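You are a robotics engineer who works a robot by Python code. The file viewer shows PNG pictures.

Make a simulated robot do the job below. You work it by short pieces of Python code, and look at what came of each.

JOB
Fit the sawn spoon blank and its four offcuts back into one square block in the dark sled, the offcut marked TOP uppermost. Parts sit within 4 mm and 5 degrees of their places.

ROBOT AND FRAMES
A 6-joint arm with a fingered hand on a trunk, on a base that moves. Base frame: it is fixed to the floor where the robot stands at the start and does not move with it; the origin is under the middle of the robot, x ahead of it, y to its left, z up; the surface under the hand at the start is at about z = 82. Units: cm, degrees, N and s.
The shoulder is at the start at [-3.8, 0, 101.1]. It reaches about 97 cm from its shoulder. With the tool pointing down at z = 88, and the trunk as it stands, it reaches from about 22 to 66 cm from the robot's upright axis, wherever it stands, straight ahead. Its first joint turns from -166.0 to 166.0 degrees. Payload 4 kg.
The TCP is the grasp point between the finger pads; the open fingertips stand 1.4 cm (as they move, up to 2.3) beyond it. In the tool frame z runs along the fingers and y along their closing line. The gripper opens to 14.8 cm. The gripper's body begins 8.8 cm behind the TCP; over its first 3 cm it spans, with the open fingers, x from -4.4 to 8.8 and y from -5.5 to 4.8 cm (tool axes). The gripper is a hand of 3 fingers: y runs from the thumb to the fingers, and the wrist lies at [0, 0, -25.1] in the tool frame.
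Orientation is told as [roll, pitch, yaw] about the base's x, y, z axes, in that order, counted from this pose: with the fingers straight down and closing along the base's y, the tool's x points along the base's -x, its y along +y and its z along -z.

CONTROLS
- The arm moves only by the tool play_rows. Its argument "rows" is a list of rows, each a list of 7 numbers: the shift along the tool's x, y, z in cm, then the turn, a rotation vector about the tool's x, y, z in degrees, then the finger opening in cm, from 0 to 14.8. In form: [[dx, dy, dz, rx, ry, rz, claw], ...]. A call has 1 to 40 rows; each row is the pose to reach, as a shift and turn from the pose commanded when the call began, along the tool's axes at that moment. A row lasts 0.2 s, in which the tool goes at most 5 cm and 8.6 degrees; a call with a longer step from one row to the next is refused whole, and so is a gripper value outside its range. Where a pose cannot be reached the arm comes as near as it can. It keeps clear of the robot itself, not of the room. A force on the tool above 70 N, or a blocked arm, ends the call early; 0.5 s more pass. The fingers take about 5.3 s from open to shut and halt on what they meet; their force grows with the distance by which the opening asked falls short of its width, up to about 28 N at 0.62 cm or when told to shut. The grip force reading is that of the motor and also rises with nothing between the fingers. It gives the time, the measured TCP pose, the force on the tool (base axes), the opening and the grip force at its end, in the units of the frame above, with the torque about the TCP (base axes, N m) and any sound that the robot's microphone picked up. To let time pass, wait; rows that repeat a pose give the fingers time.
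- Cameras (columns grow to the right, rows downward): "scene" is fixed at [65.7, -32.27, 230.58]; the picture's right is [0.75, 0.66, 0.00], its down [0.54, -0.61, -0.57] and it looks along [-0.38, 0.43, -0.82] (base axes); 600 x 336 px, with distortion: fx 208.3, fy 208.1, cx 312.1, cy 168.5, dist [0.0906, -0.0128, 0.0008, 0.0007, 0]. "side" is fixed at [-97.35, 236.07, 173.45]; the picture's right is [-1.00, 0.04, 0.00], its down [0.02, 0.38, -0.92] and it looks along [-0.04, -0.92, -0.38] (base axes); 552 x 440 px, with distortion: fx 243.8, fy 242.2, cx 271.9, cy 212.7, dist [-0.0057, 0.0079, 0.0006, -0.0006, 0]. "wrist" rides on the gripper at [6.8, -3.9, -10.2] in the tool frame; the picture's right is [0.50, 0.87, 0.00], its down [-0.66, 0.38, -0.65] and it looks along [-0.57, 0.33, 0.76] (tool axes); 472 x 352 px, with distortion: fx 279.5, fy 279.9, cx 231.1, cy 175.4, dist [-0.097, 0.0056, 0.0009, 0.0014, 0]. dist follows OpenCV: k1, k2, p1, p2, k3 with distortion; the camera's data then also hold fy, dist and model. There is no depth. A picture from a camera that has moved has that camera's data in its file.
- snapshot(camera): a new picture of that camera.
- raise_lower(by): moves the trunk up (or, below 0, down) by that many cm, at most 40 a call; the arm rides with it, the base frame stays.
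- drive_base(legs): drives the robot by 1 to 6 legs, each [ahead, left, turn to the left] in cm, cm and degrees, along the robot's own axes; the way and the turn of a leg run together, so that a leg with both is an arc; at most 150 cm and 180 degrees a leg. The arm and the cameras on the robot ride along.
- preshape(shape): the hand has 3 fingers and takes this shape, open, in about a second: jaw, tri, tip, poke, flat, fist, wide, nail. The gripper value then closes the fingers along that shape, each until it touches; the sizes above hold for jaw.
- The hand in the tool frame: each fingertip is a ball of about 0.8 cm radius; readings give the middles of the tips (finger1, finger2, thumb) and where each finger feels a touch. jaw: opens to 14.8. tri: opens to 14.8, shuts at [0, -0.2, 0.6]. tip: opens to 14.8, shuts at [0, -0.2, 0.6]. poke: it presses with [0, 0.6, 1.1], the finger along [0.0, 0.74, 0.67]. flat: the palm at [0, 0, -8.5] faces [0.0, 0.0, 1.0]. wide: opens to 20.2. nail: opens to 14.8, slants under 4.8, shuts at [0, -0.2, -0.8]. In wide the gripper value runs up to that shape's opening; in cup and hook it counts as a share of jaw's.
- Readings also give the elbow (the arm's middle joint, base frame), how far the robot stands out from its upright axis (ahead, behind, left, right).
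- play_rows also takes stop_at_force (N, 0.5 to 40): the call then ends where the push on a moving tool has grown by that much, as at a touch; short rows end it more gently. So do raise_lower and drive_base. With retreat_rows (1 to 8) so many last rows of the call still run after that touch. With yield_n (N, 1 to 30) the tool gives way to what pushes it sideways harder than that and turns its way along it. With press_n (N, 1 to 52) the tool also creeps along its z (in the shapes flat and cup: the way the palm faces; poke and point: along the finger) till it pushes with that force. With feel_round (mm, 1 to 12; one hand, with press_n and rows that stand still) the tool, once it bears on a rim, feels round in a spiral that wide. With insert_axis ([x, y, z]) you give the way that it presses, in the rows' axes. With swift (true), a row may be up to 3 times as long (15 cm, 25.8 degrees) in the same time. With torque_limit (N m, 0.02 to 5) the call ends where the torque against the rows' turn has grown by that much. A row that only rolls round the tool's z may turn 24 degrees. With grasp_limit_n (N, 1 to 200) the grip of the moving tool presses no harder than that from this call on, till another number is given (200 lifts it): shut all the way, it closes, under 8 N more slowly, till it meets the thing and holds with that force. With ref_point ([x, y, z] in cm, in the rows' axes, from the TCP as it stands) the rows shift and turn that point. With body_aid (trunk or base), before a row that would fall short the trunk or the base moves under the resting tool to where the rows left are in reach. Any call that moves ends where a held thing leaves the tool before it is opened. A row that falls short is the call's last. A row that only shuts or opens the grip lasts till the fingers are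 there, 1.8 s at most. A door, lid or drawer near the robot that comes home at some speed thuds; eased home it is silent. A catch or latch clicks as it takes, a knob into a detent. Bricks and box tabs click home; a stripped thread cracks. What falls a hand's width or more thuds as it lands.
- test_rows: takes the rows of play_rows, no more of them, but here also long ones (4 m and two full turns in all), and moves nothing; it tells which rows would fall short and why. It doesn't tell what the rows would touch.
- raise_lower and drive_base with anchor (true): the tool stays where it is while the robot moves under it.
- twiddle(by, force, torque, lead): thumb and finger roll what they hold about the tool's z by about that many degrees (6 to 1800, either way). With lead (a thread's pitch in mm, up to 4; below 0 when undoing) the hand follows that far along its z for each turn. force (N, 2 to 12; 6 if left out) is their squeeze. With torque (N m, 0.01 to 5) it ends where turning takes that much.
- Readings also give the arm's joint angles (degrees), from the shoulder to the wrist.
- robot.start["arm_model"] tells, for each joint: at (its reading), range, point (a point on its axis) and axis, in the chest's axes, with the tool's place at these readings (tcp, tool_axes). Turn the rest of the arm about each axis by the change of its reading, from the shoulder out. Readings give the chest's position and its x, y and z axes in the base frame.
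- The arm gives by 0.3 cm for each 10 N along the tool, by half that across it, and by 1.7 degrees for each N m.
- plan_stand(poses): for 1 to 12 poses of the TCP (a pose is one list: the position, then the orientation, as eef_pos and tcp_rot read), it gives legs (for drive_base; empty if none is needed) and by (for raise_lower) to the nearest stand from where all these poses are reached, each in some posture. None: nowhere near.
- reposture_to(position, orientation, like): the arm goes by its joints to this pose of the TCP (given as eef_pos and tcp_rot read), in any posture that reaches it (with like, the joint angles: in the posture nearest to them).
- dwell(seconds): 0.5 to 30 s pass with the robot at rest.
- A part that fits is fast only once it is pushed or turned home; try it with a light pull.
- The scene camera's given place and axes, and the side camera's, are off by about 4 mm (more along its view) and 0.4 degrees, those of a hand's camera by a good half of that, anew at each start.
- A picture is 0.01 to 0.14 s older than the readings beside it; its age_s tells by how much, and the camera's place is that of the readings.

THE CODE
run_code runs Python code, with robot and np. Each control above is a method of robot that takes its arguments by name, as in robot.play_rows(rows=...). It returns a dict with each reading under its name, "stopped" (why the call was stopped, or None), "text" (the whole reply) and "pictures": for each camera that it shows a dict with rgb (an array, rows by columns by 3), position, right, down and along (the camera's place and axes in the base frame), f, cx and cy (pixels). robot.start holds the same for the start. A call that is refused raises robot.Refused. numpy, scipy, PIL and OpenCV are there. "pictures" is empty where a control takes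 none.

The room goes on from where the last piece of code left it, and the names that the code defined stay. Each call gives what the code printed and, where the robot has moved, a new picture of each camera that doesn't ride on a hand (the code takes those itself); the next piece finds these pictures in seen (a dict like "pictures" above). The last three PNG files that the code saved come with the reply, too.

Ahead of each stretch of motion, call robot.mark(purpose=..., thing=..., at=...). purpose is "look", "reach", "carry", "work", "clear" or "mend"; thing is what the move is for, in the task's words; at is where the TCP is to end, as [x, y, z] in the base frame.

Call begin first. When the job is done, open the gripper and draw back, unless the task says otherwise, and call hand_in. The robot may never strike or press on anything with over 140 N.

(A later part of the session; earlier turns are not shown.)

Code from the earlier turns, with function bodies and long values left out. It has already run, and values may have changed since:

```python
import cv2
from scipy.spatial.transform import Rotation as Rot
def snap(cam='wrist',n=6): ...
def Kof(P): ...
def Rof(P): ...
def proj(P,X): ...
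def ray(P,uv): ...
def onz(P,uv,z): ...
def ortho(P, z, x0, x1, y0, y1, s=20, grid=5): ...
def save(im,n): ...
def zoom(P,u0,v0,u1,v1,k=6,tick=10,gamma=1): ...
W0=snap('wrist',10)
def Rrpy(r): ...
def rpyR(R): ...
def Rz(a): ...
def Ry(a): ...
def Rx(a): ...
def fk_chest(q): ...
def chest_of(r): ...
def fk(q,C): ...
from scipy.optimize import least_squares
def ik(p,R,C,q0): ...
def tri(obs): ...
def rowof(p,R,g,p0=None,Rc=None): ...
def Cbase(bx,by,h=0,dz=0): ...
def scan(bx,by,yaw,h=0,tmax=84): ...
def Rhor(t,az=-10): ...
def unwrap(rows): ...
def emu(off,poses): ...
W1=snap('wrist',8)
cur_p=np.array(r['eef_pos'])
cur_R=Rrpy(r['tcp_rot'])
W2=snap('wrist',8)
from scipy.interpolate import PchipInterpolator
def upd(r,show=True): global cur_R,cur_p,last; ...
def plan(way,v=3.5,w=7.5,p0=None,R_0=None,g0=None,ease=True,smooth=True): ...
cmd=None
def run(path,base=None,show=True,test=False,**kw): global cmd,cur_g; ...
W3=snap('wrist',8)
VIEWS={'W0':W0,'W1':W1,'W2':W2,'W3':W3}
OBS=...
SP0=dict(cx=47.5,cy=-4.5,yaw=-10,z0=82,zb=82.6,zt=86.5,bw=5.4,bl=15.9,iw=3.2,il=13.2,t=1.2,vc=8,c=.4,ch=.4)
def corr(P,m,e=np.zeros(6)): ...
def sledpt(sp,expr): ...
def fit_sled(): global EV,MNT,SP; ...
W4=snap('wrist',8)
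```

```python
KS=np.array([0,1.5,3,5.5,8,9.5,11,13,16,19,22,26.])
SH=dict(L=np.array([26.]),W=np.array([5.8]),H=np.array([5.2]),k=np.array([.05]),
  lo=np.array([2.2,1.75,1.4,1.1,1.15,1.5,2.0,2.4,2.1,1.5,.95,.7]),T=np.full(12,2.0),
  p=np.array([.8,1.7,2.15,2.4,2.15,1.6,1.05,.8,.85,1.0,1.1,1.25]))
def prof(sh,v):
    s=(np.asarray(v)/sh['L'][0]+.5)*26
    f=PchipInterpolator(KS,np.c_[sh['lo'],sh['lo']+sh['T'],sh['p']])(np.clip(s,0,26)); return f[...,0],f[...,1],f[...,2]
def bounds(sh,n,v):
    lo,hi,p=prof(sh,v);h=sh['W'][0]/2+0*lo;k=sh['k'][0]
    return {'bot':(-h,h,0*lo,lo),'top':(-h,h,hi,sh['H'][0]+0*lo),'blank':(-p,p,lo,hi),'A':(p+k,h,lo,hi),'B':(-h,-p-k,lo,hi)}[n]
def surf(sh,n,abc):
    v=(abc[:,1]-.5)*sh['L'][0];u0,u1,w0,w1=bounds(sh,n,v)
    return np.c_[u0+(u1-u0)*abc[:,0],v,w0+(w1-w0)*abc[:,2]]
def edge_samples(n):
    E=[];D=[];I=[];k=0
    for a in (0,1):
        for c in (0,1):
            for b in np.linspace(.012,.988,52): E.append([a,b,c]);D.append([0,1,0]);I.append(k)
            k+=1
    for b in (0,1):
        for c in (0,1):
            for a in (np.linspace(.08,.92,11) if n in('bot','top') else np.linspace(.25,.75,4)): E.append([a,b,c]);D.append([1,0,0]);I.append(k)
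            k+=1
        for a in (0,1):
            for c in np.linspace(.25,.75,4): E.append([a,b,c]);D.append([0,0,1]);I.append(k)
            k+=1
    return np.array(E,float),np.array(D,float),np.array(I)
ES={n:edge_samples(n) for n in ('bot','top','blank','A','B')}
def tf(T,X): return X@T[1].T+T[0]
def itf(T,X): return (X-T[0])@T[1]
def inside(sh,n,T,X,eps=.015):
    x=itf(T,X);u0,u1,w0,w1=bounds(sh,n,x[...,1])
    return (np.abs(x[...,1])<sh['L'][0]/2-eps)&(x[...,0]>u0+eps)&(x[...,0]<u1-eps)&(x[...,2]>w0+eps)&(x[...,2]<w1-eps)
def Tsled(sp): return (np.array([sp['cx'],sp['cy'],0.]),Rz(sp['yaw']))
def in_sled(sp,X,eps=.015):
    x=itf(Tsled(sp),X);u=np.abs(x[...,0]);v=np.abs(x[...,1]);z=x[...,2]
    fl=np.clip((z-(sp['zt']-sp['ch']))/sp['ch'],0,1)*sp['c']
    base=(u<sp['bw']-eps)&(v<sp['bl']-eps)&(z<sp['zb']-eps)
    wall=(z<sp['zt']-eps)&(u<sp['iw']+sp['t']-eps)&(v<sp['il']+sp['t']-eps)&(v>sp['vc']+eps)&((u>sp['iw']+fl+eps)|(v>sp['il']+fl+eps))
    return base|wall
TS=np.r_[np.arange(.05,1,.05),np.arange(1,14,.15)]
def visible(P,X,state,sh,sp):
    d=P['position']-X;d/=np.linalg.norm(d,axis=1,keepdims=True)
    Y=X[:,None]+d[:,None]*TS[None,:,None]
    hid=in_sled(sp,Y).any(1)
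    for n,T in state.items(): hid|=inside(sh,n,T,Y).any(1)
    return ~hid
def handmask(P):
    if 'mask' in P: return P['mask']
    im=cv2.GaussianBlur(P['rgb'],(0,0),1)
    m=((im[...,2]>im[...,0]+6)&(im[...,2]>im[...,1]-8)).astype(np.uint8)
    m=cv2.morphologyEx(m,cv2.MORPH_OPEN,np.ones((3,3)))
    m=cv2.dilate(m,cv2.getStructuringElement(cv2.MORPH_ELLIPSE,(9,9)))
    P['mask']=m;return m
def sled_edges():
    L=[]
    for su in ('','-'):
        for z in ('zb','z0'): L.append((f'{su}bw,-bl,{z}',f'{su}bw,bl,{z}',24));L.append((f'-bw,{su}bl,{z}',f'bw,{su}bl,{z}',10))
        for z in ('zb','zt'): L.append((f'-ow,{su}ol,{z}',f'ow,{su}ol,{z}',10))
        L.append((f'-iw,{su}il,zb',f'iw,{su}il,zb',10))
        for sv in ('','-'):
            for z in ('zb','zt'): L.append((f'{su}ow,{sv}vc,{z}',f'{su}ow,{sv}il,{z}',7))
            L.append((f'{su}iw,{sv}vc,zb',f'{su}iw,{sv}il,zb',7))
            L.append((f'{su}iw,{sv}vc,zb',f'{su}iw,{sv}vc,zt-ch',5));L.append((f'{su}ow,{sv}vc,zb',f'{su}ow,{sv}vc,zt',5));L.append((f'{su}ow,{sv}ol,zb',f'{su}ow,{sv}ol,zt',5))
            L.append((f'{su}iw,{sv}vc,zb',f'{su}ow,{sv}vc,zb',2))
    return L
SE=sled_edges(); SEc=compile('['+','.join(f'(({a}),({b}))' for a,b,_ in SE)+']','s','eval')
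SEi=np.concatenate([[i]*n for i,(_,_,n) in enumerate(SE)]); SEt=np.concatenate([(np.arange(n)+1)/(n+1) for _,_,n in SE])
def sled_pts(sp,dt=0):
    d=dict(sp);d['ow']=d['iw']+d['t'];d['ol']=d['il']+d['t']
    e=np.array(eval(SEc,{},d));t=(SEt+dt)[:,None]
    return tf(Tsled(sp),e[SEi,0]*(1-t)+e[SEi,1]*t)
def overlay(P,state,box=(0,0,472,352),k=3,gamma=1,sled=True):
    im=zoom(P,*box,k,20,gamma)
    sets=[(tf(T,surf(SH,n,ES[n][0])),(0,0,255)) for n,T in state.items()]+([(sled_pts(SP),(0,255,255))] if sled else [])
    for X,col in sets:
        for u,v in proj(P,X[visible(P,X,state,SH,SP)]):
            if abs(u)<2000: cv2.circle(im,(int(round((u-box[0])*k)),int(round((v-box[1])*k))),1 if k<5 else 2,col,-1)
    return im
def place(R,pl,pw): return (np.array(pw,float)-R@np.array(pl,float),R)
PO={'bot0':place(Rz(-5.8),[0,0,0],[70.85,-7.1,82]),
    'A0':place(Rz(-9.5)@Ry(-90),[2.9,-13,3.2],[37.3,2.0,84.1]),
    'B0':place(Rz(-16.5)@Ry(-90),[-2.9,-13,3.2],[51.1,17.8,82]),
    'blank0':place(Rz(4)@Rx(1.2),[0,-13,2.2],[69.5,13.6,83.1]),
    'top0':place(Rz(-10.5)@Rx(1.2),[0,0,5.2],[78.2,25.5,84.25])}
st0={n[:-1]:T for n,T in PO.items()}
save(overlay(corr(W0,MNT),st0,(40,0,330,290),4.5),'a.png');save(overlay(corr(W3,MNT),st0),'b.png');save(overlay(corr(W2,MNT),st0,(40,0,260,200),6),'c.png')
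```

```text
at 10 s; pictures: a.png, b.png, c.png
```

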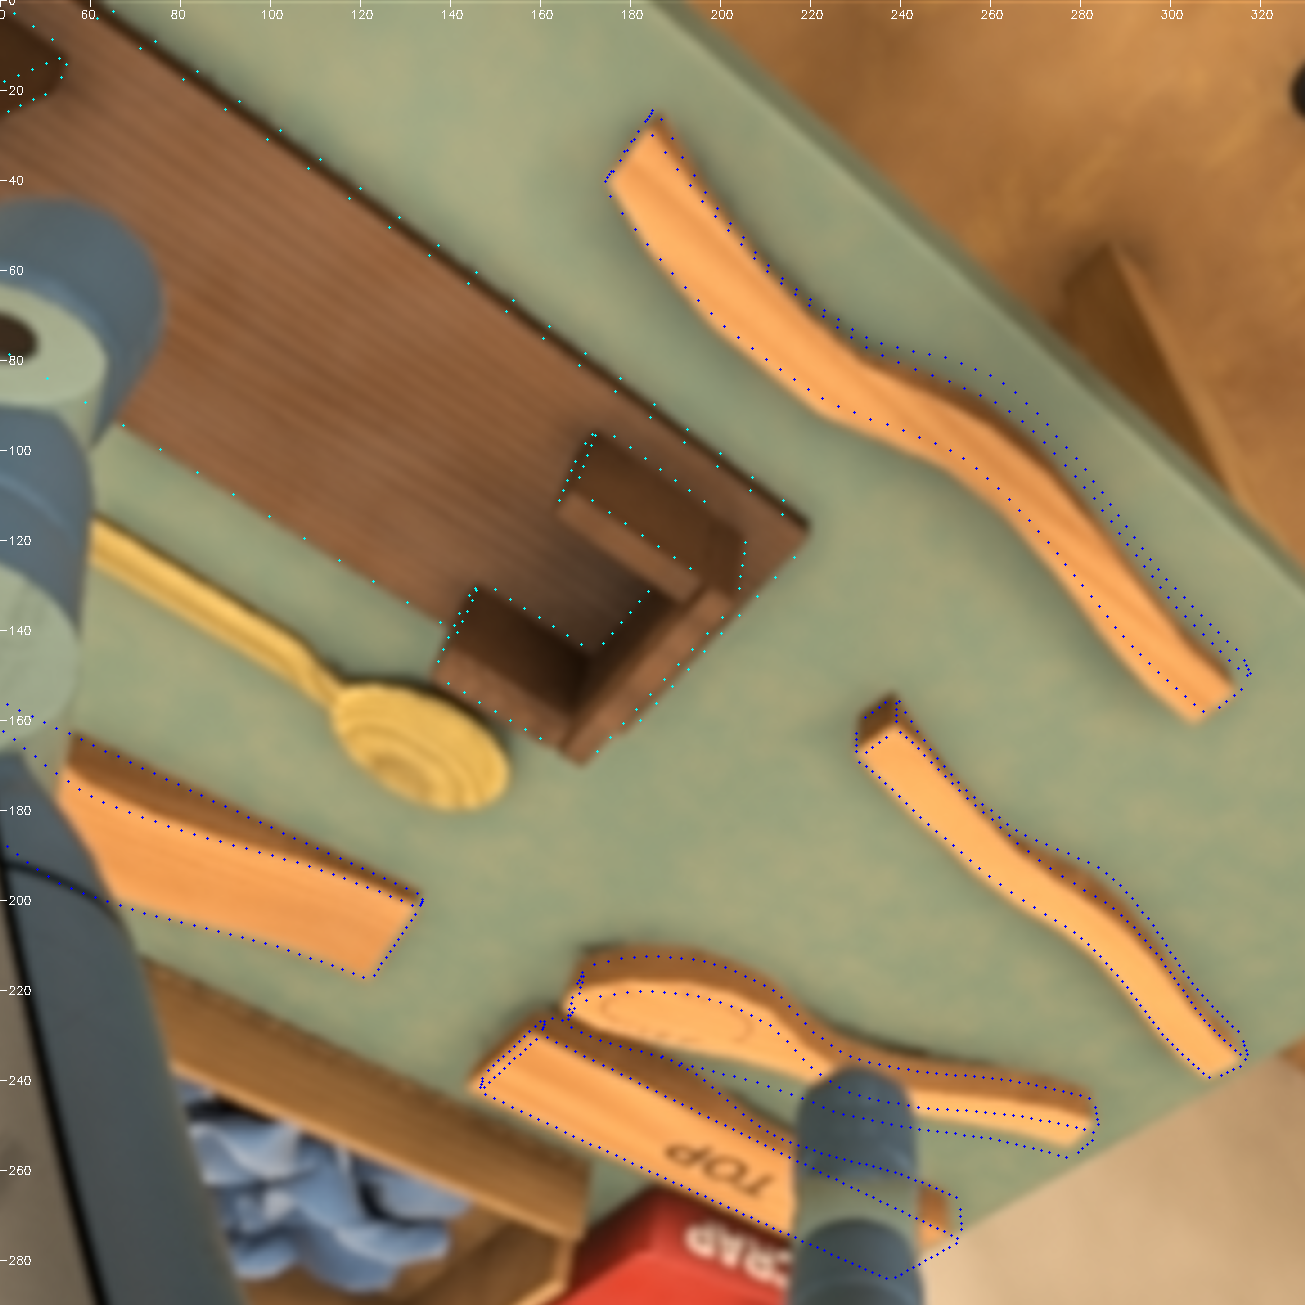

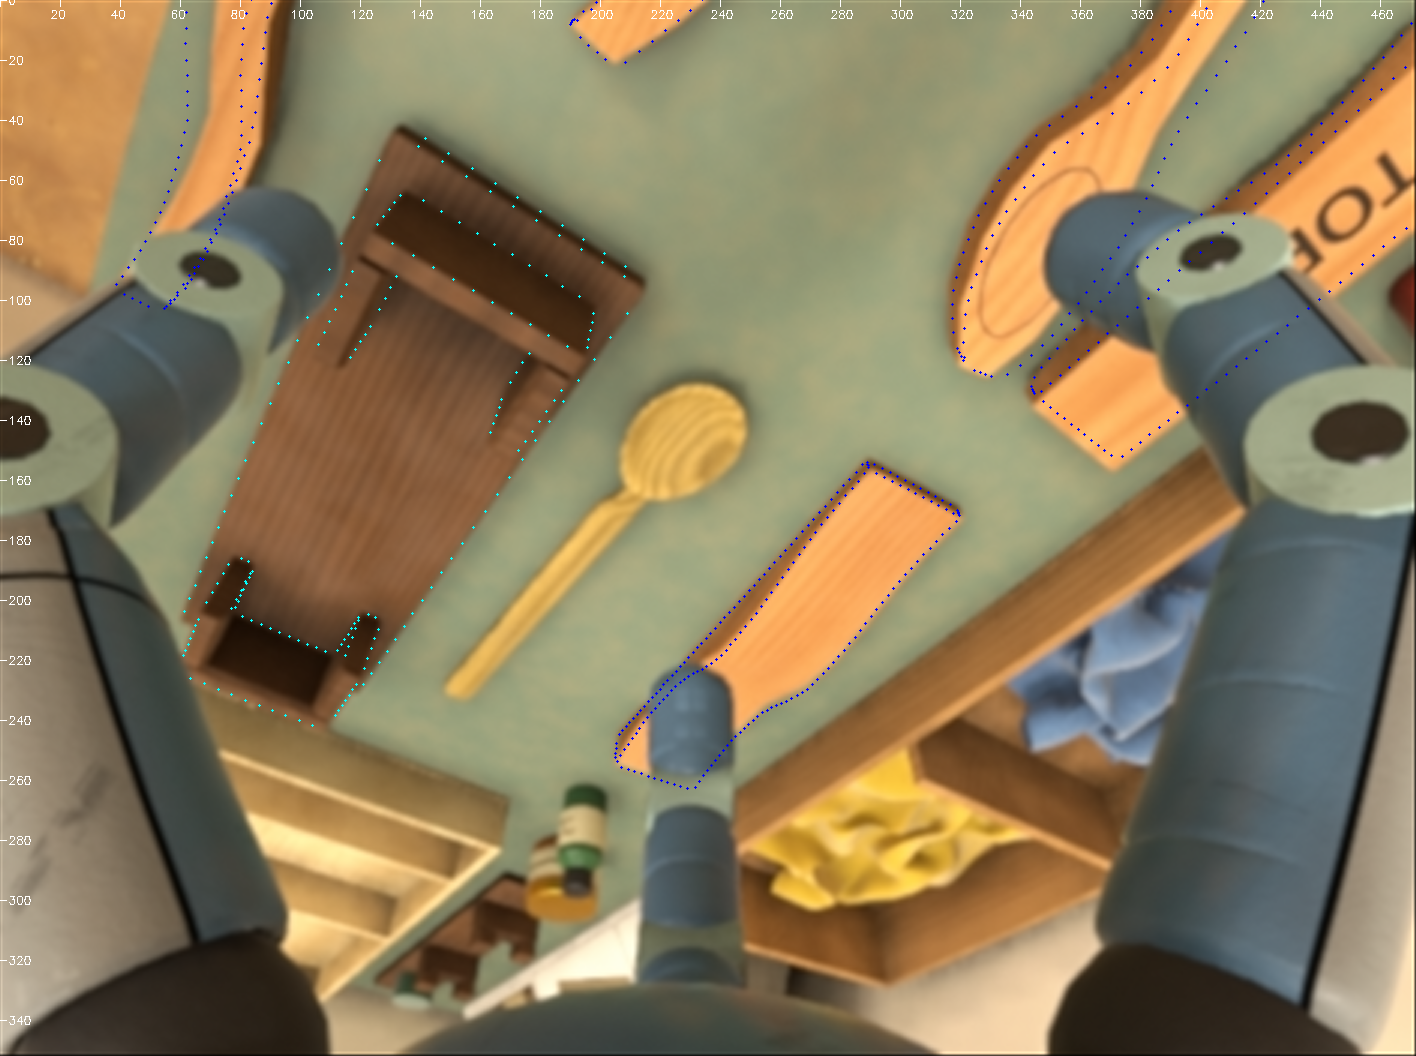

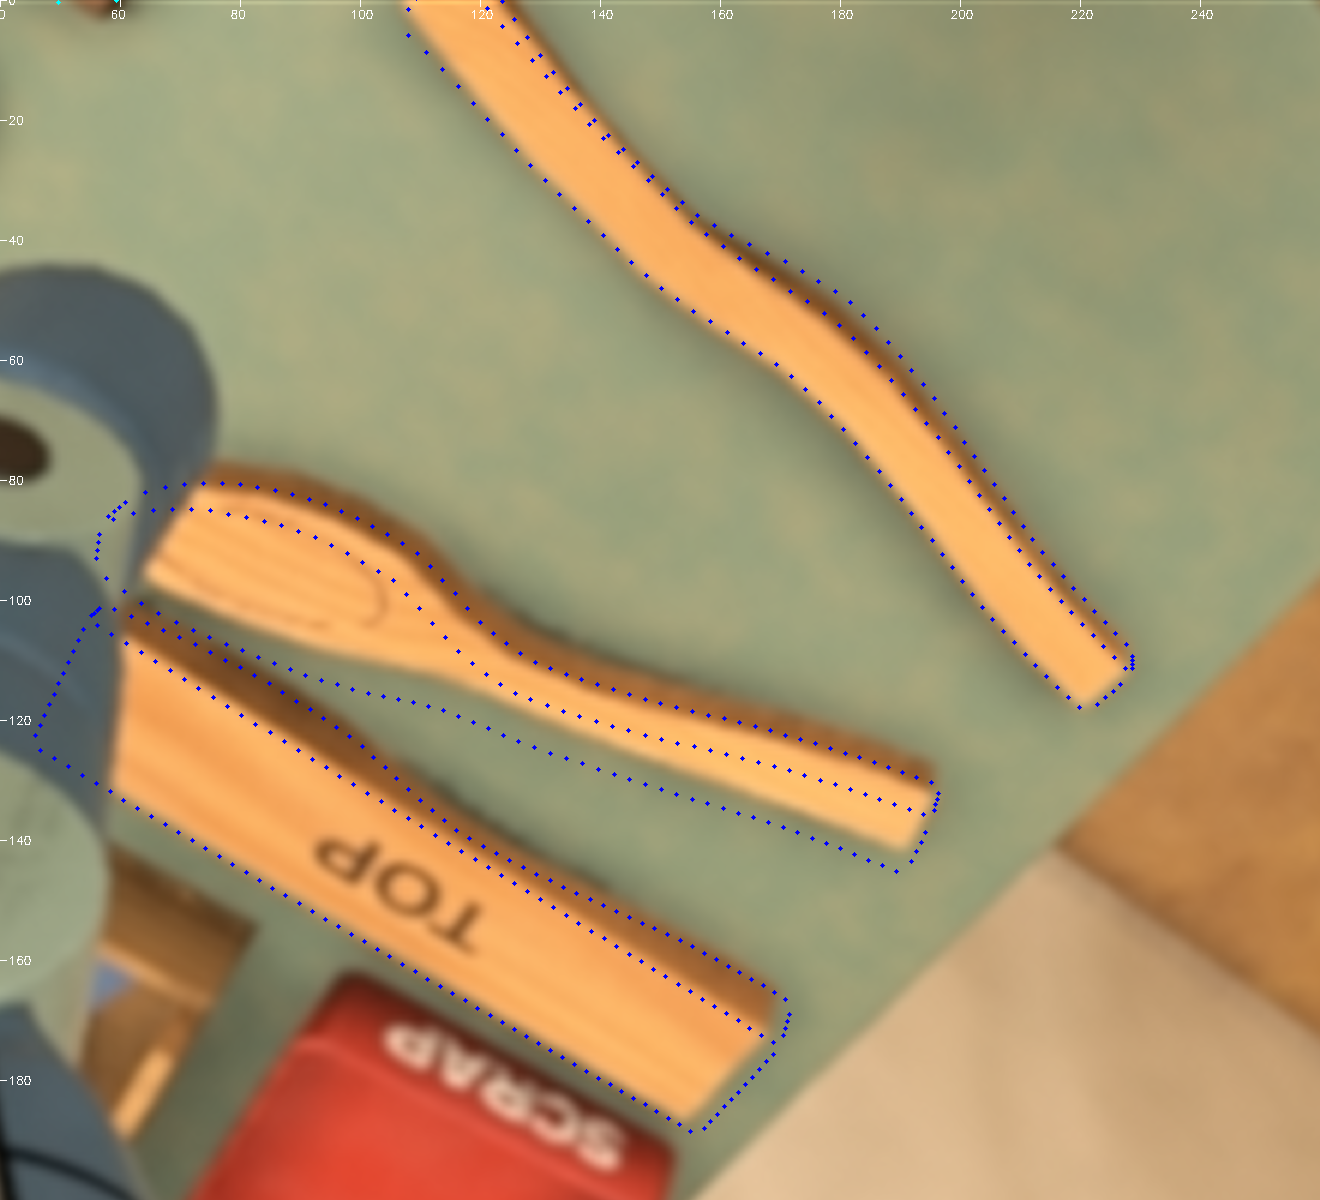

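```python
import time,copy
from scipy.ndimage import map_coordinates, gaussian_filter1d
from scipy.spatial import cKDTree
CAMP=np.array([6.8,-3.9,-10.2])
VS={v:{n:n+'0' for n in ES} for v in VIEWS}   # which pose each part has in each view; names with '@' are in the tool frame
for v in VIEWS: EV.setdefault(v,np.zeros(6))
VT={}
EXCL={}
def poseW(name,v,po,ev):
    T=po[name]
    if '@' in name:
        p,R=VT[v];e=ev[v];R=Rot.from_rotvec(e[3:],degrees=True).as_matrix().T@R
        pc=VIEWS[v]['position'];p=pc+e[:3]+Rot.from_rotvec(e[3:],degrees=True).as_matrix().T@(p-pc)
        return (R@T[0]+p,R@T[1])
    return T
def stateof(v): return {n:poseW(nm,v,PO,EV) for n,nm in VS[v].items()}
def cam(v): return corr(VIEWS[v],MNT,EV[v])
def measure(v,rng,only=None):
    P=cam(v);st=stateof(v);im=VIEWS[v]['rgb'];mask=handmask(VIEWS[v]).copy()
    for poly in EXCL.get(v,[]): cv2.fillPoly(mask,[np.array(poly,np.int32)],1)
    items=[]
    for n,T in st.items():
        E,D,I=ES[n];items.append((n,tf(T,surf(SH,n,E)),tf(T,surf(SH,n,E+.004*D)),I))
    items.append(('sled',sled_pts(SP),sled_pts(SP,.004),SEi))
    allp=[];out={};tmp=[]
    for j,(n,X,X2,I) in enumerate(items):
        uv=proj(P,X);ok=(uv[:,0]>3)&(uv[:,0]<im.shape[1]-4)&(uv[:,1]>3)&(uv[:,1]<im.shape[0]-4)
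        idx=np.where(ok)[0]
        if len(idx): idx=idx[visible(P,X[idx],st,SH,SP)]
        t=proj(P,X2[idx])-uv[idx];t/=np.linalg.norm(t,axis=1,keepdims=True)+1e-12
        tmp.append((n,idx,uv[idx],t,I[idx]+100*j))
    AU=np.concatenate([a[2] for a in tmp]);AT=np.concatenate([a[3] for a in tmp]);AI=np.concatenate([a[4] for a in tmp])
    for n,idx,uv,t,I in tmp:
        if not len(idx) or (only and n not in only): continue
        nr=np.c_[-t[:,1],t[:,0]]
        dd=AU[None]-uv[:,None];al=(dd*t[:,None]).sum(2);pe=(dd*nr[:,None]).sum(2)
        near=(AI[None]!=I[:,None])&(np.abs(al)<6)&(np.abs(t@AT.T)>.85)
        up=np.where(near&(pe>0),pe,99).min(1);dn=np.where(near&(pe<=0),-pe,99).min(1)
        ss=np.arange(-rng-2,rng+2.01,.2)
        pr=0
        for o in (-1,0,1):
            q=uv[:,None]+nr[:,None]*ss[None,:,None]+o*t[:,None]
            pr=pr+np.stack([cv2.remap(im[...,c],q[...,0].astype(np.float32),q[...,1].astype(np.float32),cv2.INTER_CUBIC,borderMode=cv2.BORDER_REPLICATE) for c in range(3)],-1)/3
        g=np.linalg.norm(gaussian_filter1d(pr,2.5,axis=1,order=1),axis=2)/.2
        pk=(g>np.roll(g,1,1))&(g>=np.roll(g,-1,1))&(ss[None]<=np.minimum(rng,up/2)[:,None])&(-ss[None]<=np.minimum(rng,dn/2)[:,None])
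        sc=np.where(pk,g*np.exp(-.5*(ss[None]/rng)**2),0);b=np.clip(sc.argmax(1),1,len(ss)-2);ar=np.arange(len(b))
        sub=.5*(g[ar,b-1]-g[ar,b+1])/(g[ar,b-1]-2*g[ar,b]+g[ar,b+1]-1e-9)
        m=uv+nr*(ss[b]+.2*np.clip(sub,-1,1))[:,None]
        ok=(sc.max(1)>5)&(np.minimum(up,dn)>2.6)&(mask[uv[:,1].round().astype(int),uv[:,0].round().astype(int)]==0)
        if n!='sled':
            wood=((pr[...,0]>1.25*pr[...,1])&(pr[...,1]>1.25*pr[...,2])); ok&=wood[ar,np.clip(b-9,0,len(ss)-1)]|wood[ar,np.clip(b+9,0,len(ss)-1)]
        if ok.any(): out[n]=(idx[ok],m[ok],nr[ok],np.clip(g[ar,b][ok]/20,.3,1))
    return out
CEN={'bot':[0,0,1],'top':[0,0,4.5],'blank':[0,0,2.5],'A':[2,0,2.5],'B':[-2,0,2.5]}
def partof(nm): return next(n for n in ('bot','top','blank','A','B') if nm.startswith(n))
GB=np.linspace(0,1,53)
def lowz(sh,n,T,a,c,sl): return tf(T,surf(sh,n,np.c_[0*GB+a,GB,0*GB+c]))[sl,2].min()
def rest(nm,sh,sp,T):
    n=partof(nm)
    if nm in('bot0','top0','blank0'): return [(lowz(sh,n,T,a,0,sl)-sp['z0'])/.03 for a in(0,1) for sl in ((slice(0,1),slice(52,53)) if n=='bot' else (slice(0,24),slice(28,53)))]
    if nm=='B0': return [(lowz(sh,n,T,0,c,sl)-sp['z0'])/.02 for c in(0,1) for sl in (slice(0,1),slice(52,53))]
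    if nm=='A0': return [(lowz(sh,n,T,0,c,sl)-sp['z0'])/.04 for c in(0,1) for sl in (slice(0,28),slice(31,53))]
    if nm=='bot1': return [(lowz(sh,n,T,a,0,sl)-sp['zb'])/.02 for a in(0,1) for sl in (slice(0,1),slice(52,53))]
    return []
EXTRA=lambda sh,sp,po,m,ev:[]
SHP=copy.deepcopy(SH)
def fit(views,poses,rngs=(3,2,1.5),shape=False,sled=False,mount=False,cams=False,only=None,psig=(1,5),verbose=True):
    global SH,SP,MNT
    Pprior={nm:PO[nm] for nm in poses}
    for rng in rngs:
        M={v:measure(v,rng,only) for v in views}
        names=[];x0=[]
        for nm in poses: names+=[(nm,i) for i in range(6)];x0+=[0]*6
        if shape:
            for k in SH: names+=[('sh'+k,i) for i in range(len(SH[k]))];x0+=list(SH[k])
        sk=[k for k in SP if k not in('c','ch')] if sled is True else (sled or [])
        names+=[('sp',k) for k in sk];x0+=[SP[k] for k in sk]
        if mount: names+=[('m',i) for i in range(6)];x0+=list(MNT)
        if cams:
            for v in views: names+=[(v,i) for i in range(6)];x0+=list(EV[v])
        def un(x):
            i=0;po=dict(PO);sh=dict(SH);sp=dict(SP);m=MNT;ev=dict(EV)
            for nm in poses:
                t,R=PO[nm];c=np.array(CEN[partof(nm)]);R2=Rot.from_rotvec(x[i+3:i+6],degrees=True).as_matrix()@R
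                po[nm]=(t+R@c+x[i:i+3]-R2@c,R2);i+=6
            if shape:
                for k in SH: sh[k]=x[i:i+len(SH[k])];i+=len(SH[k])
            for k in sk: sp[k]=x[i];i+=1
            if mount: m=x[i:i+6];i+=6
            if cams:
                for v in views: ev[v]=x[i:i+6];i+=6
            return po,sh,sp,m,ev
        cache={}
        def f(x,rep=False):
            po,sh,sp,m,ev=un(x);res=[]
            key=np.concatenate(list(sh.values())).tobytes()
            if key not in cache: cache[key]={n:surf(sh,n,ES[n][0]) for n in ES}
            L=cache[key];SL=sled_pts(sp)
            for v in views:
                P=corr(VIEWS[v],m,ev[v]);s=''
                for n,(idx,uv,nr,w) in M[v].items():
                    X=SL[idx] if n=='sled' else tf(poseW(VS[v][n],v,po,ev),L[n][idx])
                    e=((proj(P,X)-uv)*nr).sum(1);z=e/.45
                    res.append(w*np.sign(z)*np.sqrt(np.log1p(z*z))*.8);s+=f' {n}:{len(e)}/{np.median(np.abs(e)):.2f}'
                if rep: print(v,s)
                if cams: res.append(np.r_[ev[v][:3]/.04,ev[v][3:]/.07])
            if mount: res.append(m/.2)
            for nm in poses:
                res.append(rest(nm,sh,sp,po[nm]));c=np.array(CEN[partof(nm)])
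                res.append(np.r_[(tf(po[nm],c)-tf(Pprior[nm],c))/psig[0],Rot.from_matrix(po[nm][1]@Pprior[nm][1].T).as_rotvec(degrees=True)/psig[1]])
            if shape:
                res+= [(sh[k]-SHP[k])/(.08 if k=='k' else .5) for k in sh]+[np.diff(sh['T'])/.03]
            res.append([(sp[k]-SP[k])/1. for k in sk]);res.append(EXTRA(sh,sp,po,m,ev))
            return np.concatenate(res)
        s=least_squares(f,np.array(x0,float),method='lm' if len(x0)<30 else 'trf',max_nfev=6 if len(x0)>=30 else 40*len(x0))
        if rng==rngs[-1] and verbose: f(s.x,True)
        po,SH,SP,MNT,ev=un(s.x);PO.update(po);EV.update(ev)
    sd=np.sqrt(np.diag(np.linalg.pinv(s.jac.T@s.jac)));return dict(zip(names,sd))
PO['A0']=place(Rz(-10.7)@Rx(-1.5)@Ry(-90),[2.9,-13,3.2],[37.45,2.1,84.4])
PO['blank0']=(PO['blank0'][0]+[-.8,0,0],PO['blank0'][1])
PO['top0']=place(Rz(-10.3)@Rx(.3),[0,0,5.2],[78.1,25.1,84.3])
for v in ('W0','W1','W2'): EXCL[v]=[[(0,60),(68,60),(62,180),(110,352),(0,352)],[(472,60),(390,60),(395,180),(350,352),(472,352)],[(210,235),(250,235),(252,352),(208,352)]]
for v in ('W3','W4'): EXCL[v]=[[(0,100),(45,72),(100,72),(42,180),(105,352),(0,352)],[(472,110),(430,68),(370,68),(412,180),(350,352),(472,352)],[(212,220),(248,220),(252,352),(208,352)]]
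t0=time.time()
V5=['W0','W1','W2','W3','W4'];P5=list(PO)
fit(V5,P5,(5,3),verbose=False)
sd=fit(V5,P5,(3,2,1.6,1.5),True,True,True,True)
print(time.time()-t0);print(SH);print({k:(round(float(v),2),round(sd.get(('sp',k),0),2)) for k,v in SP.items()});print(MNT,EV)
save(overlay(cam('W0'),stateof('W0'),(40,0,330,290),4.5),'a.png');save(overlay(cam('W3'),stateof('W3')),'b.png');save(overlay(cam('W4'),stateof('W4'),(130,20,340,260),5),'c.png')
```

```text
W0  bot:82/0.07 top:72/0.12 blank:110/0.14 A:89/0.13 B:104/0.10 sled:119/0.24
W1  bot:105/0.07 top:124/0.11 blank:151/0.14 A:63/0.12 B:80/0.10 sled:110/0.12
W2  bot:11/0.05 top:146/0.10 blank:146/0.14 B:111/0.12
W3  bot:121/0.09 top:67/0.12 blank:76/0.17 A:32/0.18 B:10/0.14 sled:158/0.14
W4  bot:111/0.14 top:15/0.15 sled:6/0.74
18.708425045013428
{'L': array([26.]), 'W': array([5.85]), 'H': array([5.3]), 'k': array([0.15]), 'lo': array([2.34, 1.69, 1.3 , 0.97, 0.95, 1.25, 1.7 , 2.16, 2.07, 1.58, 1.03, 0.84]), 'T': array([1.92, 1.95, 1.97, 1.96, 1.92, 1.92, 1.91, 1.87, 1.87, 1.88, 1.92, 1.93]), 'p': array([0.72, 1.55, 1.99, 2.25, 1.97, 1.46, 0.98, 0.74, 0.78, 0.96, 1.19, 1.11])}
{'cx': (47.89, np.float64(0.04)), 'cy': (-4.66, np.float64(0.04)), 'yaw': (-10.58, np.float64(0.11)), 'z0': (81.94, np.float64(0.18)), 'zb': (83.15, np.float64(0.18)), 'zt': (87.36, np.float64(0.18)), 'bw': (5.46, np.float64(0.01)), 'bl': (15.97, np.float64(0.04)), 'iw': (3.05, np.float64(0.02)), 'il': (13.17, np.float64(0.03)), 't': (1.12, np.float64(0.02)), 'vc': (8.52, np.float64(0.03)), 'c': (0.18, 0), 'ch': (0.36, 0)}
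[ 0.02  0.11  0.1   0.09 -0.03  0.14] {'W0': array([-0.08,  0.02,  0.05, -0.07, -0.03, -0.01]), 'W1': array([ 0.08, -0.02, -0.03,  0.  ,  0.05,  0.04]), 'W3': array([ 0.01, -0.01, -0.04, -0.04, -0.02, -0.03]), 'W2': array([ 0.  , -0.  ,  0.03,  0.02,  0.09, -0.01]), 'W4': array([-0.01,  0.01, -0.01, -0.06, -0.02, -0.01])}
at 10 s; pictures: a.png, b.png, c.png
```

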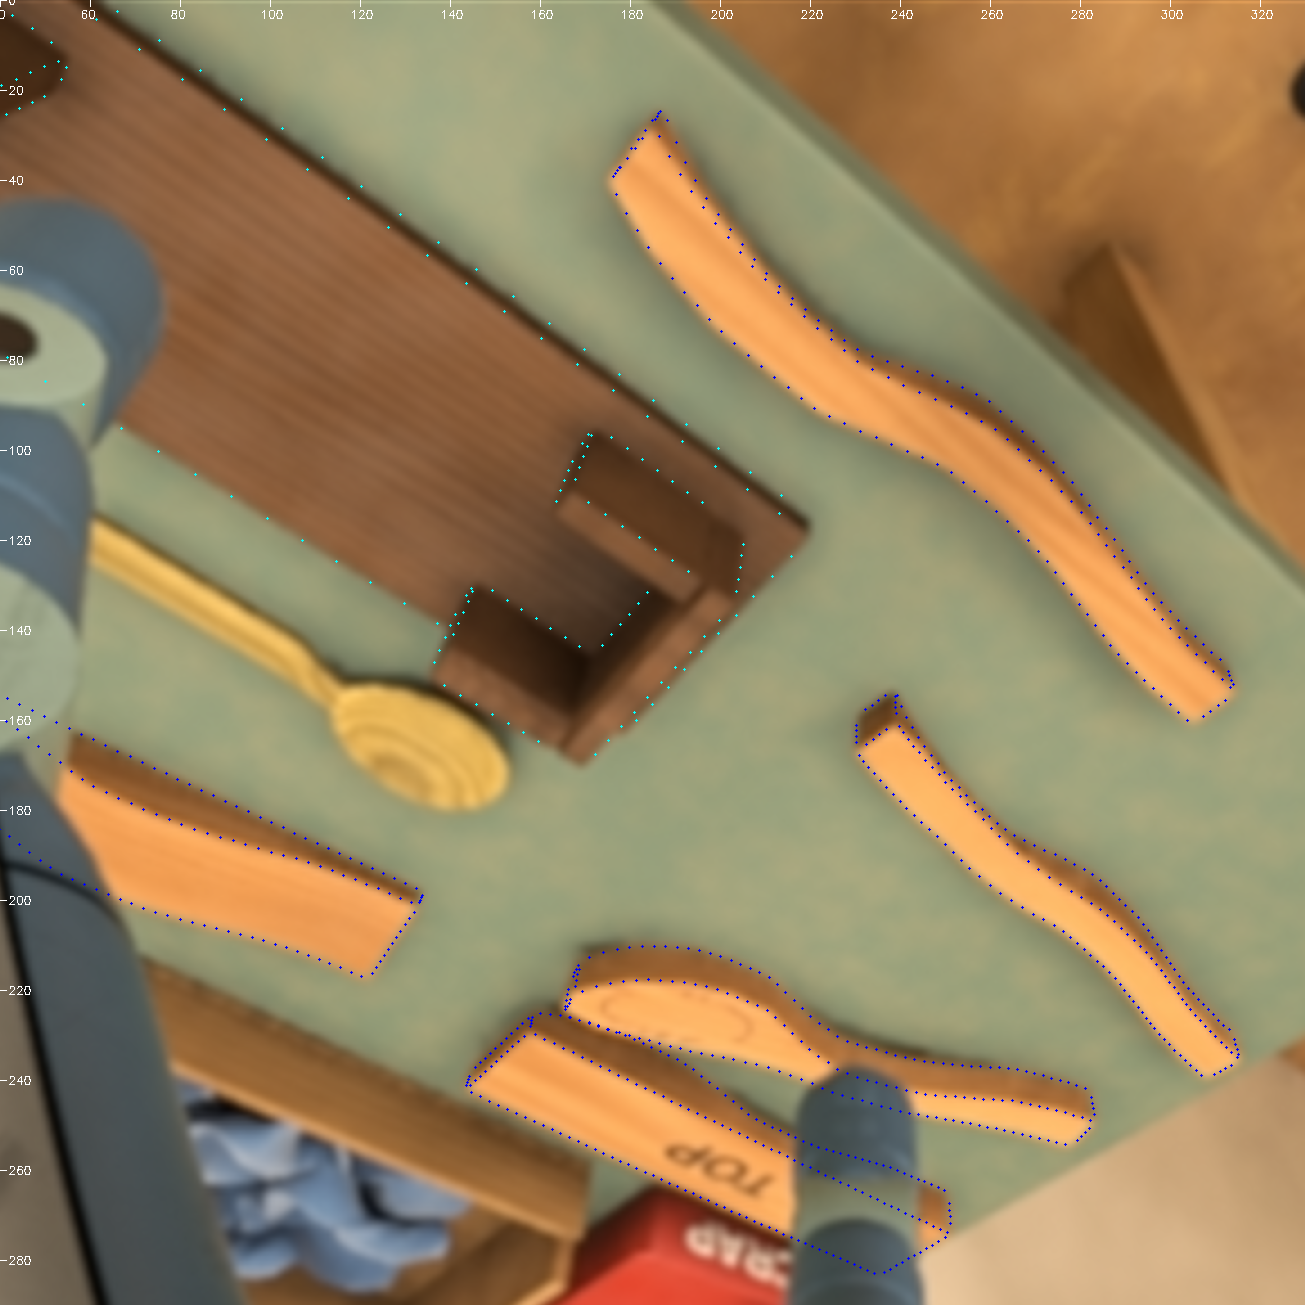

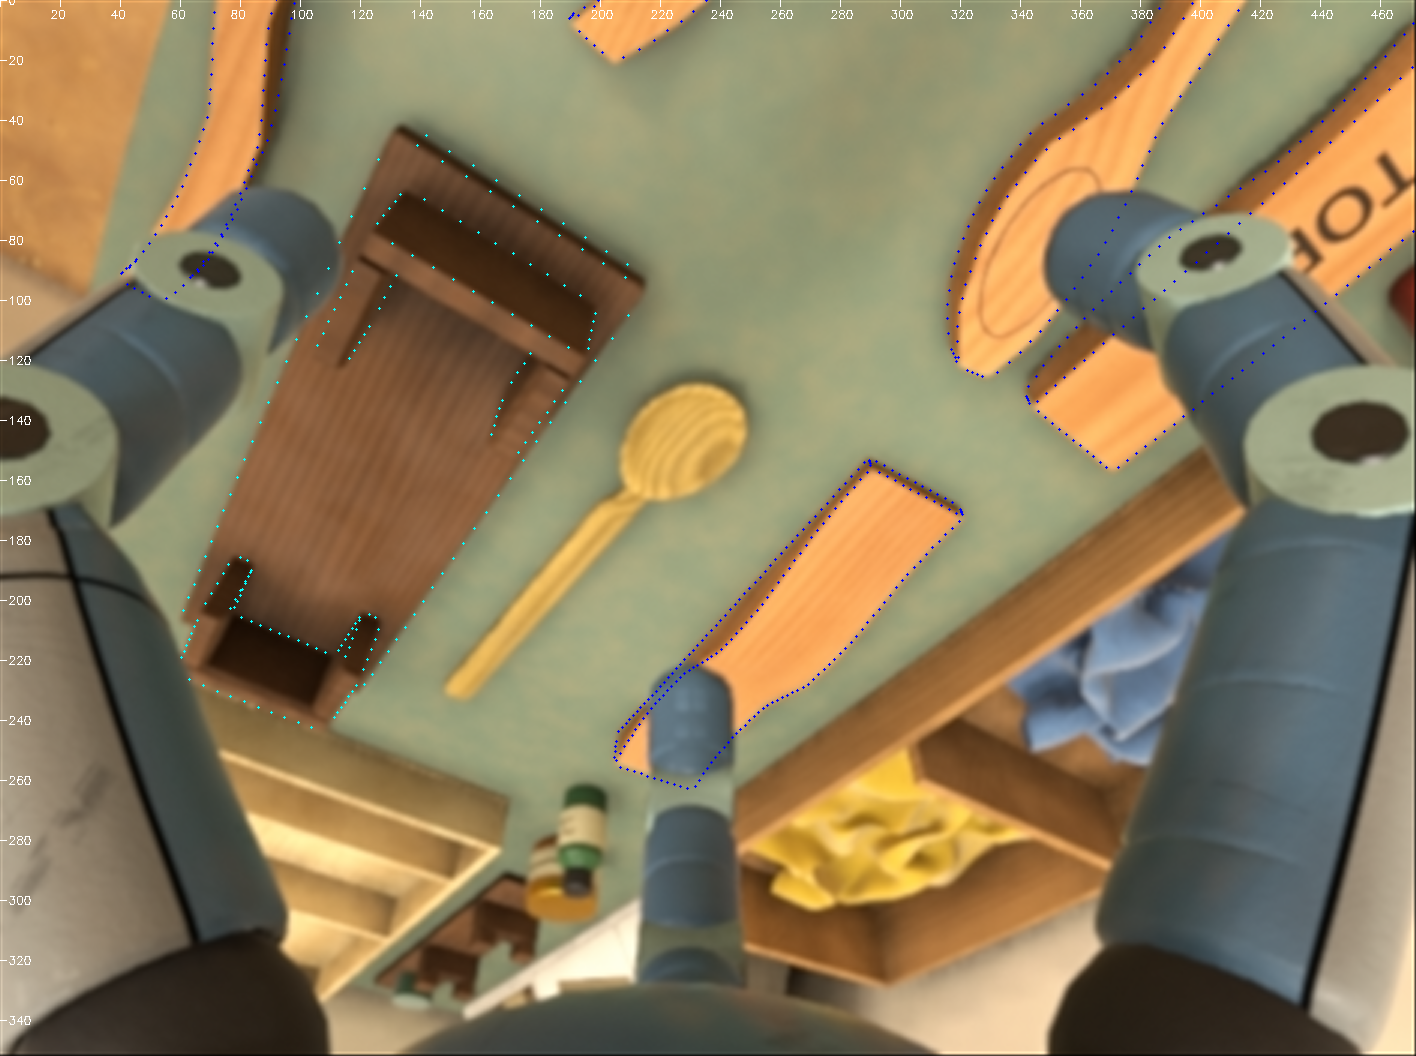

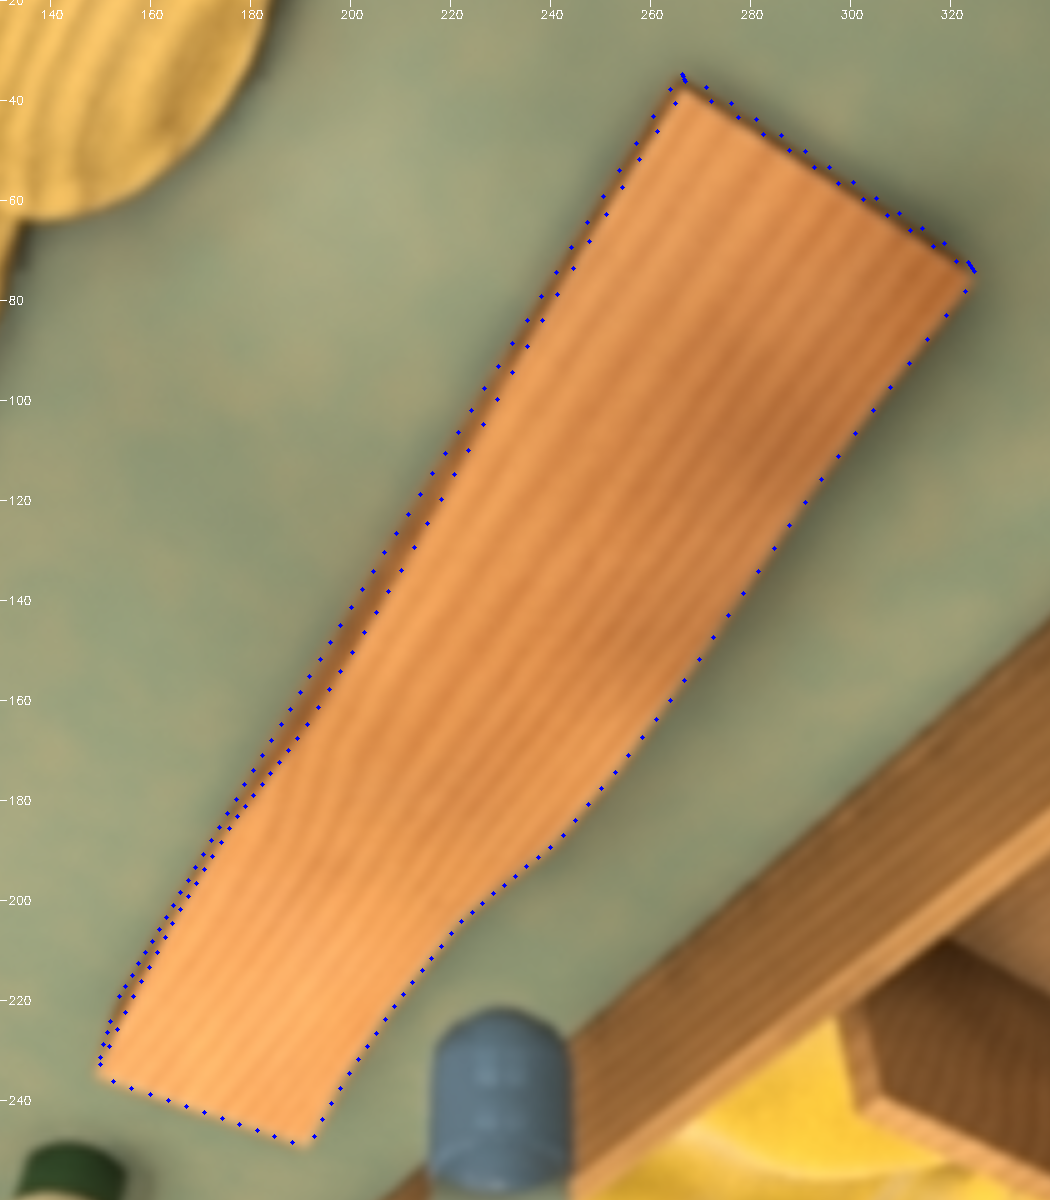

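```python
def azof(R): return np.degrees(np.arctan2(-R[0,1],R[1,1]))
def addview(name,vs,n=8):
    P=snap('wrist',n);VIEWS[name]=P;VS[name]=dict(vs);EV[name]=np.zeros(6)
    Rt=Rof(P).T@RCT; VT[name]=(P['position']-Rt@CAMP_T,Rt); return P
RCT=Rof(W4)@cur_R; CAMP_T=cur_R.T@(W4['position']-cur_p); print(RCT,CAMP_T, Rof(W0)@Rrpy(robot.start['tcp_rot']),Rrpy(robot.start['tcp_rot']).T@(W0['position']-robot.start['eef_pos']))
for nm,T in PO.items(): print(nm,tf(T,np.array(CEN[partof(nm)])),azof(T[1]),T[1][2])
T=PO['bot0'];az=azof(T[1]);Rg=Rrpy([0,0,az-90]);pg=tf(T,np.array([1.23,1.7,0]));pg[2]=83.6
robot.mark(purpose='reach',thing='bottom offcut',at=pg.tolist())
run(plan([(pg+[0,0,4],Rg,11.25),(pg,Rg,11.25)],v=2.2),base=cmd)
NOW={n:n+'0' for n in ES}
addview('W5',NOW);print(pg,az)
save(overlay(cam('W5'),stateof('W5')),'a.png')
```

```text
[[ 0.5   0.86 -0.  ]
 [-0.65  0.38 -0.66]
 [-0.57  0.33  0.75]] [  6.83  -4.14 -10.33] [[ 0.5   0.87  0.  ]
 [-0.65  0.38 -0.66]
 [-0.57  0.33  0.76]] [  6.83  -4.14 -10.14]
bot0 [70.85 -7.08 82.94] -5.872518952566788 [ 0. -0.  1.]
A0 [40.64 14.8  83.03] -11.297739696975944 [ 1.   -0.   -0.01]
B0 [55.61 29.91 82.87] -17.41931189044442 [ 1.   -0.   -0.01]
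blank0 [68.25 26.32 83.51] 3.9250653645195848 [0.02 0.01 1.  ]
top0 [78.19 24.97 83.6 ] -10.977478408466032 [0.01 0.01 1.  ]
t: 12.3
eef_pos: [71.75, -5.26, 84.44]
tcp_rot: [-1.4, -0.3, -95.9]
contact_force: [-0.7, -2.7, 15.4]
ft_torque: [0.11, 0.98, 0.19]
grip_width: 11.34
gripper_force: 0.1
fingertips: [[5.59, 3.29, 0.64], [-5.62, 3.33, 0.6], [-0.01, -6.49, 0.53]]
touch: [-, -, [0.13, -6.37, 0.94]]
joint angles: [27.1, 75.6, 0.0, 19.8, 2.9, 78.9, -21.3]
joints allow a turn about the tool's z of: [190.0, -150.0]
[72.25 -5.51 83.6 ] -5.872518952566788
at 13 s; pictures: scene, side, a.png
```

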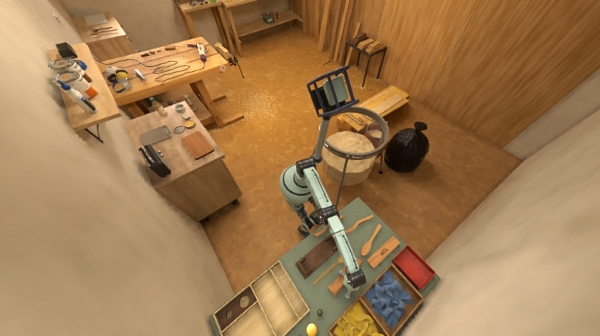

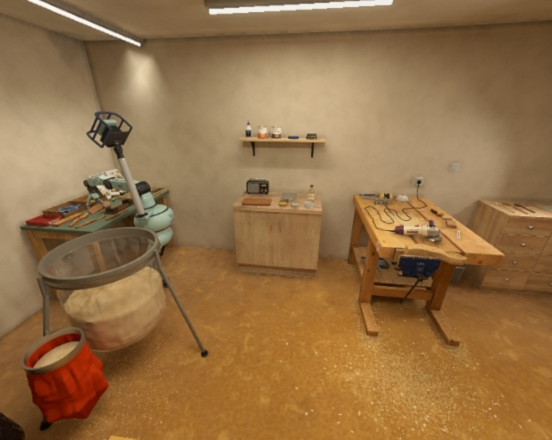

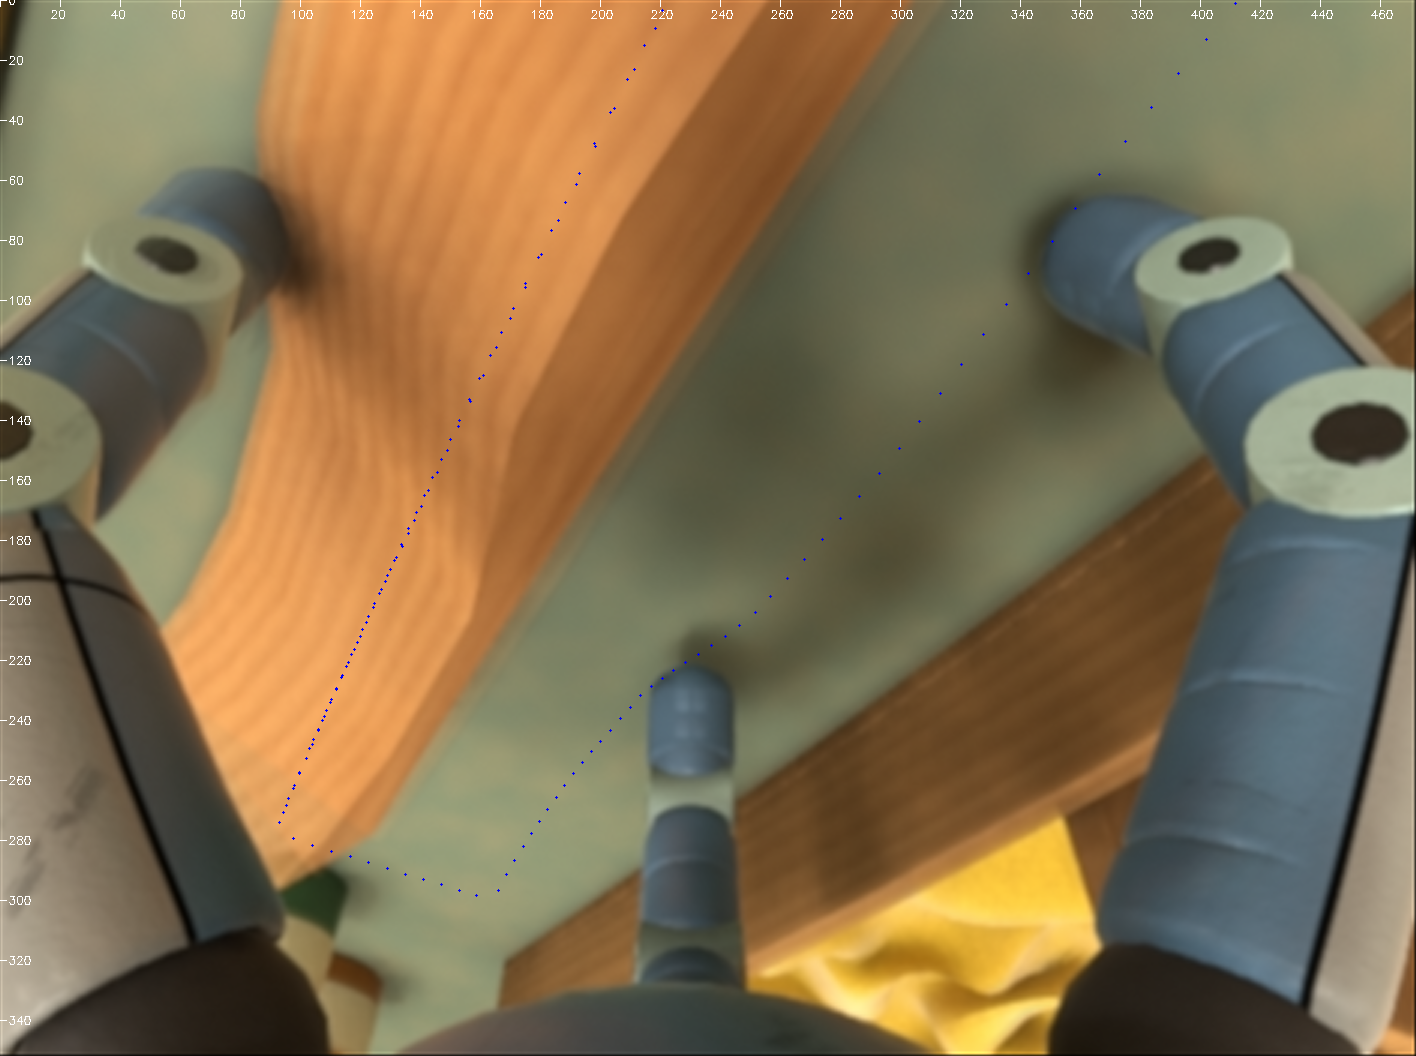

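```python
print(last['text'])
addview('W5',NOW,4);S5=snap('scene',6);D5=snap('side',6)
print(VT['W5'][0],rpyR(VT['W5'][1]))
save(overlay(cam('W5'),stateof('W5')),'a.png');save(ortho(S5,83,30,95,-35,45,15),'b.png');save(zoom(D5,15,140,175,250,8),'c.png')
```

```text
t: 12.3
eef_pos: [71.75, -5.26, 84.44]
tcp_rot: [-1.4, -0.3, -95.9]
contact_force: [-0.7, -2.7, 15.4]
ft_torque: [0.11, 0.98, 0.19]
grip_width: 11.34
gripper_force: 0.1
shape: jaw
fingertips: [[5.59, 3.29, 0.64], [-5.62, 3.33, 0.6], [-0.01, -6.49, 0.53]]
touch: [-, -, [0.13, -6.37, 0.94]]
joint angles: [27.1, 75.6, 0.0, 19.8, 2.9, 78.9, -21.3]
elbow: [41.49, 10.44, 113.15]
joints allow a turn about the tool's z of: [190.0, -150.0]
trunk travel left (down, up): [-27.1, 4.6]
robot x, y, heading: [10.37, 26.83, 0.3]
stands out: [67.0, 28.1, 35.3, 40.7]
chest position: [4.93, 27.12, 112.61]
chest axes: [[0.9908, 0.0066, -0.1353], [-0.0067, 1.0, -0.0003], [0.1353, 0.0012, 0.9908]]
[71.64 -5.34 83.89] [ -1.69  -0.08 -95.9 ]
at 13 s; pictures: a.png, b.png, c.png
```

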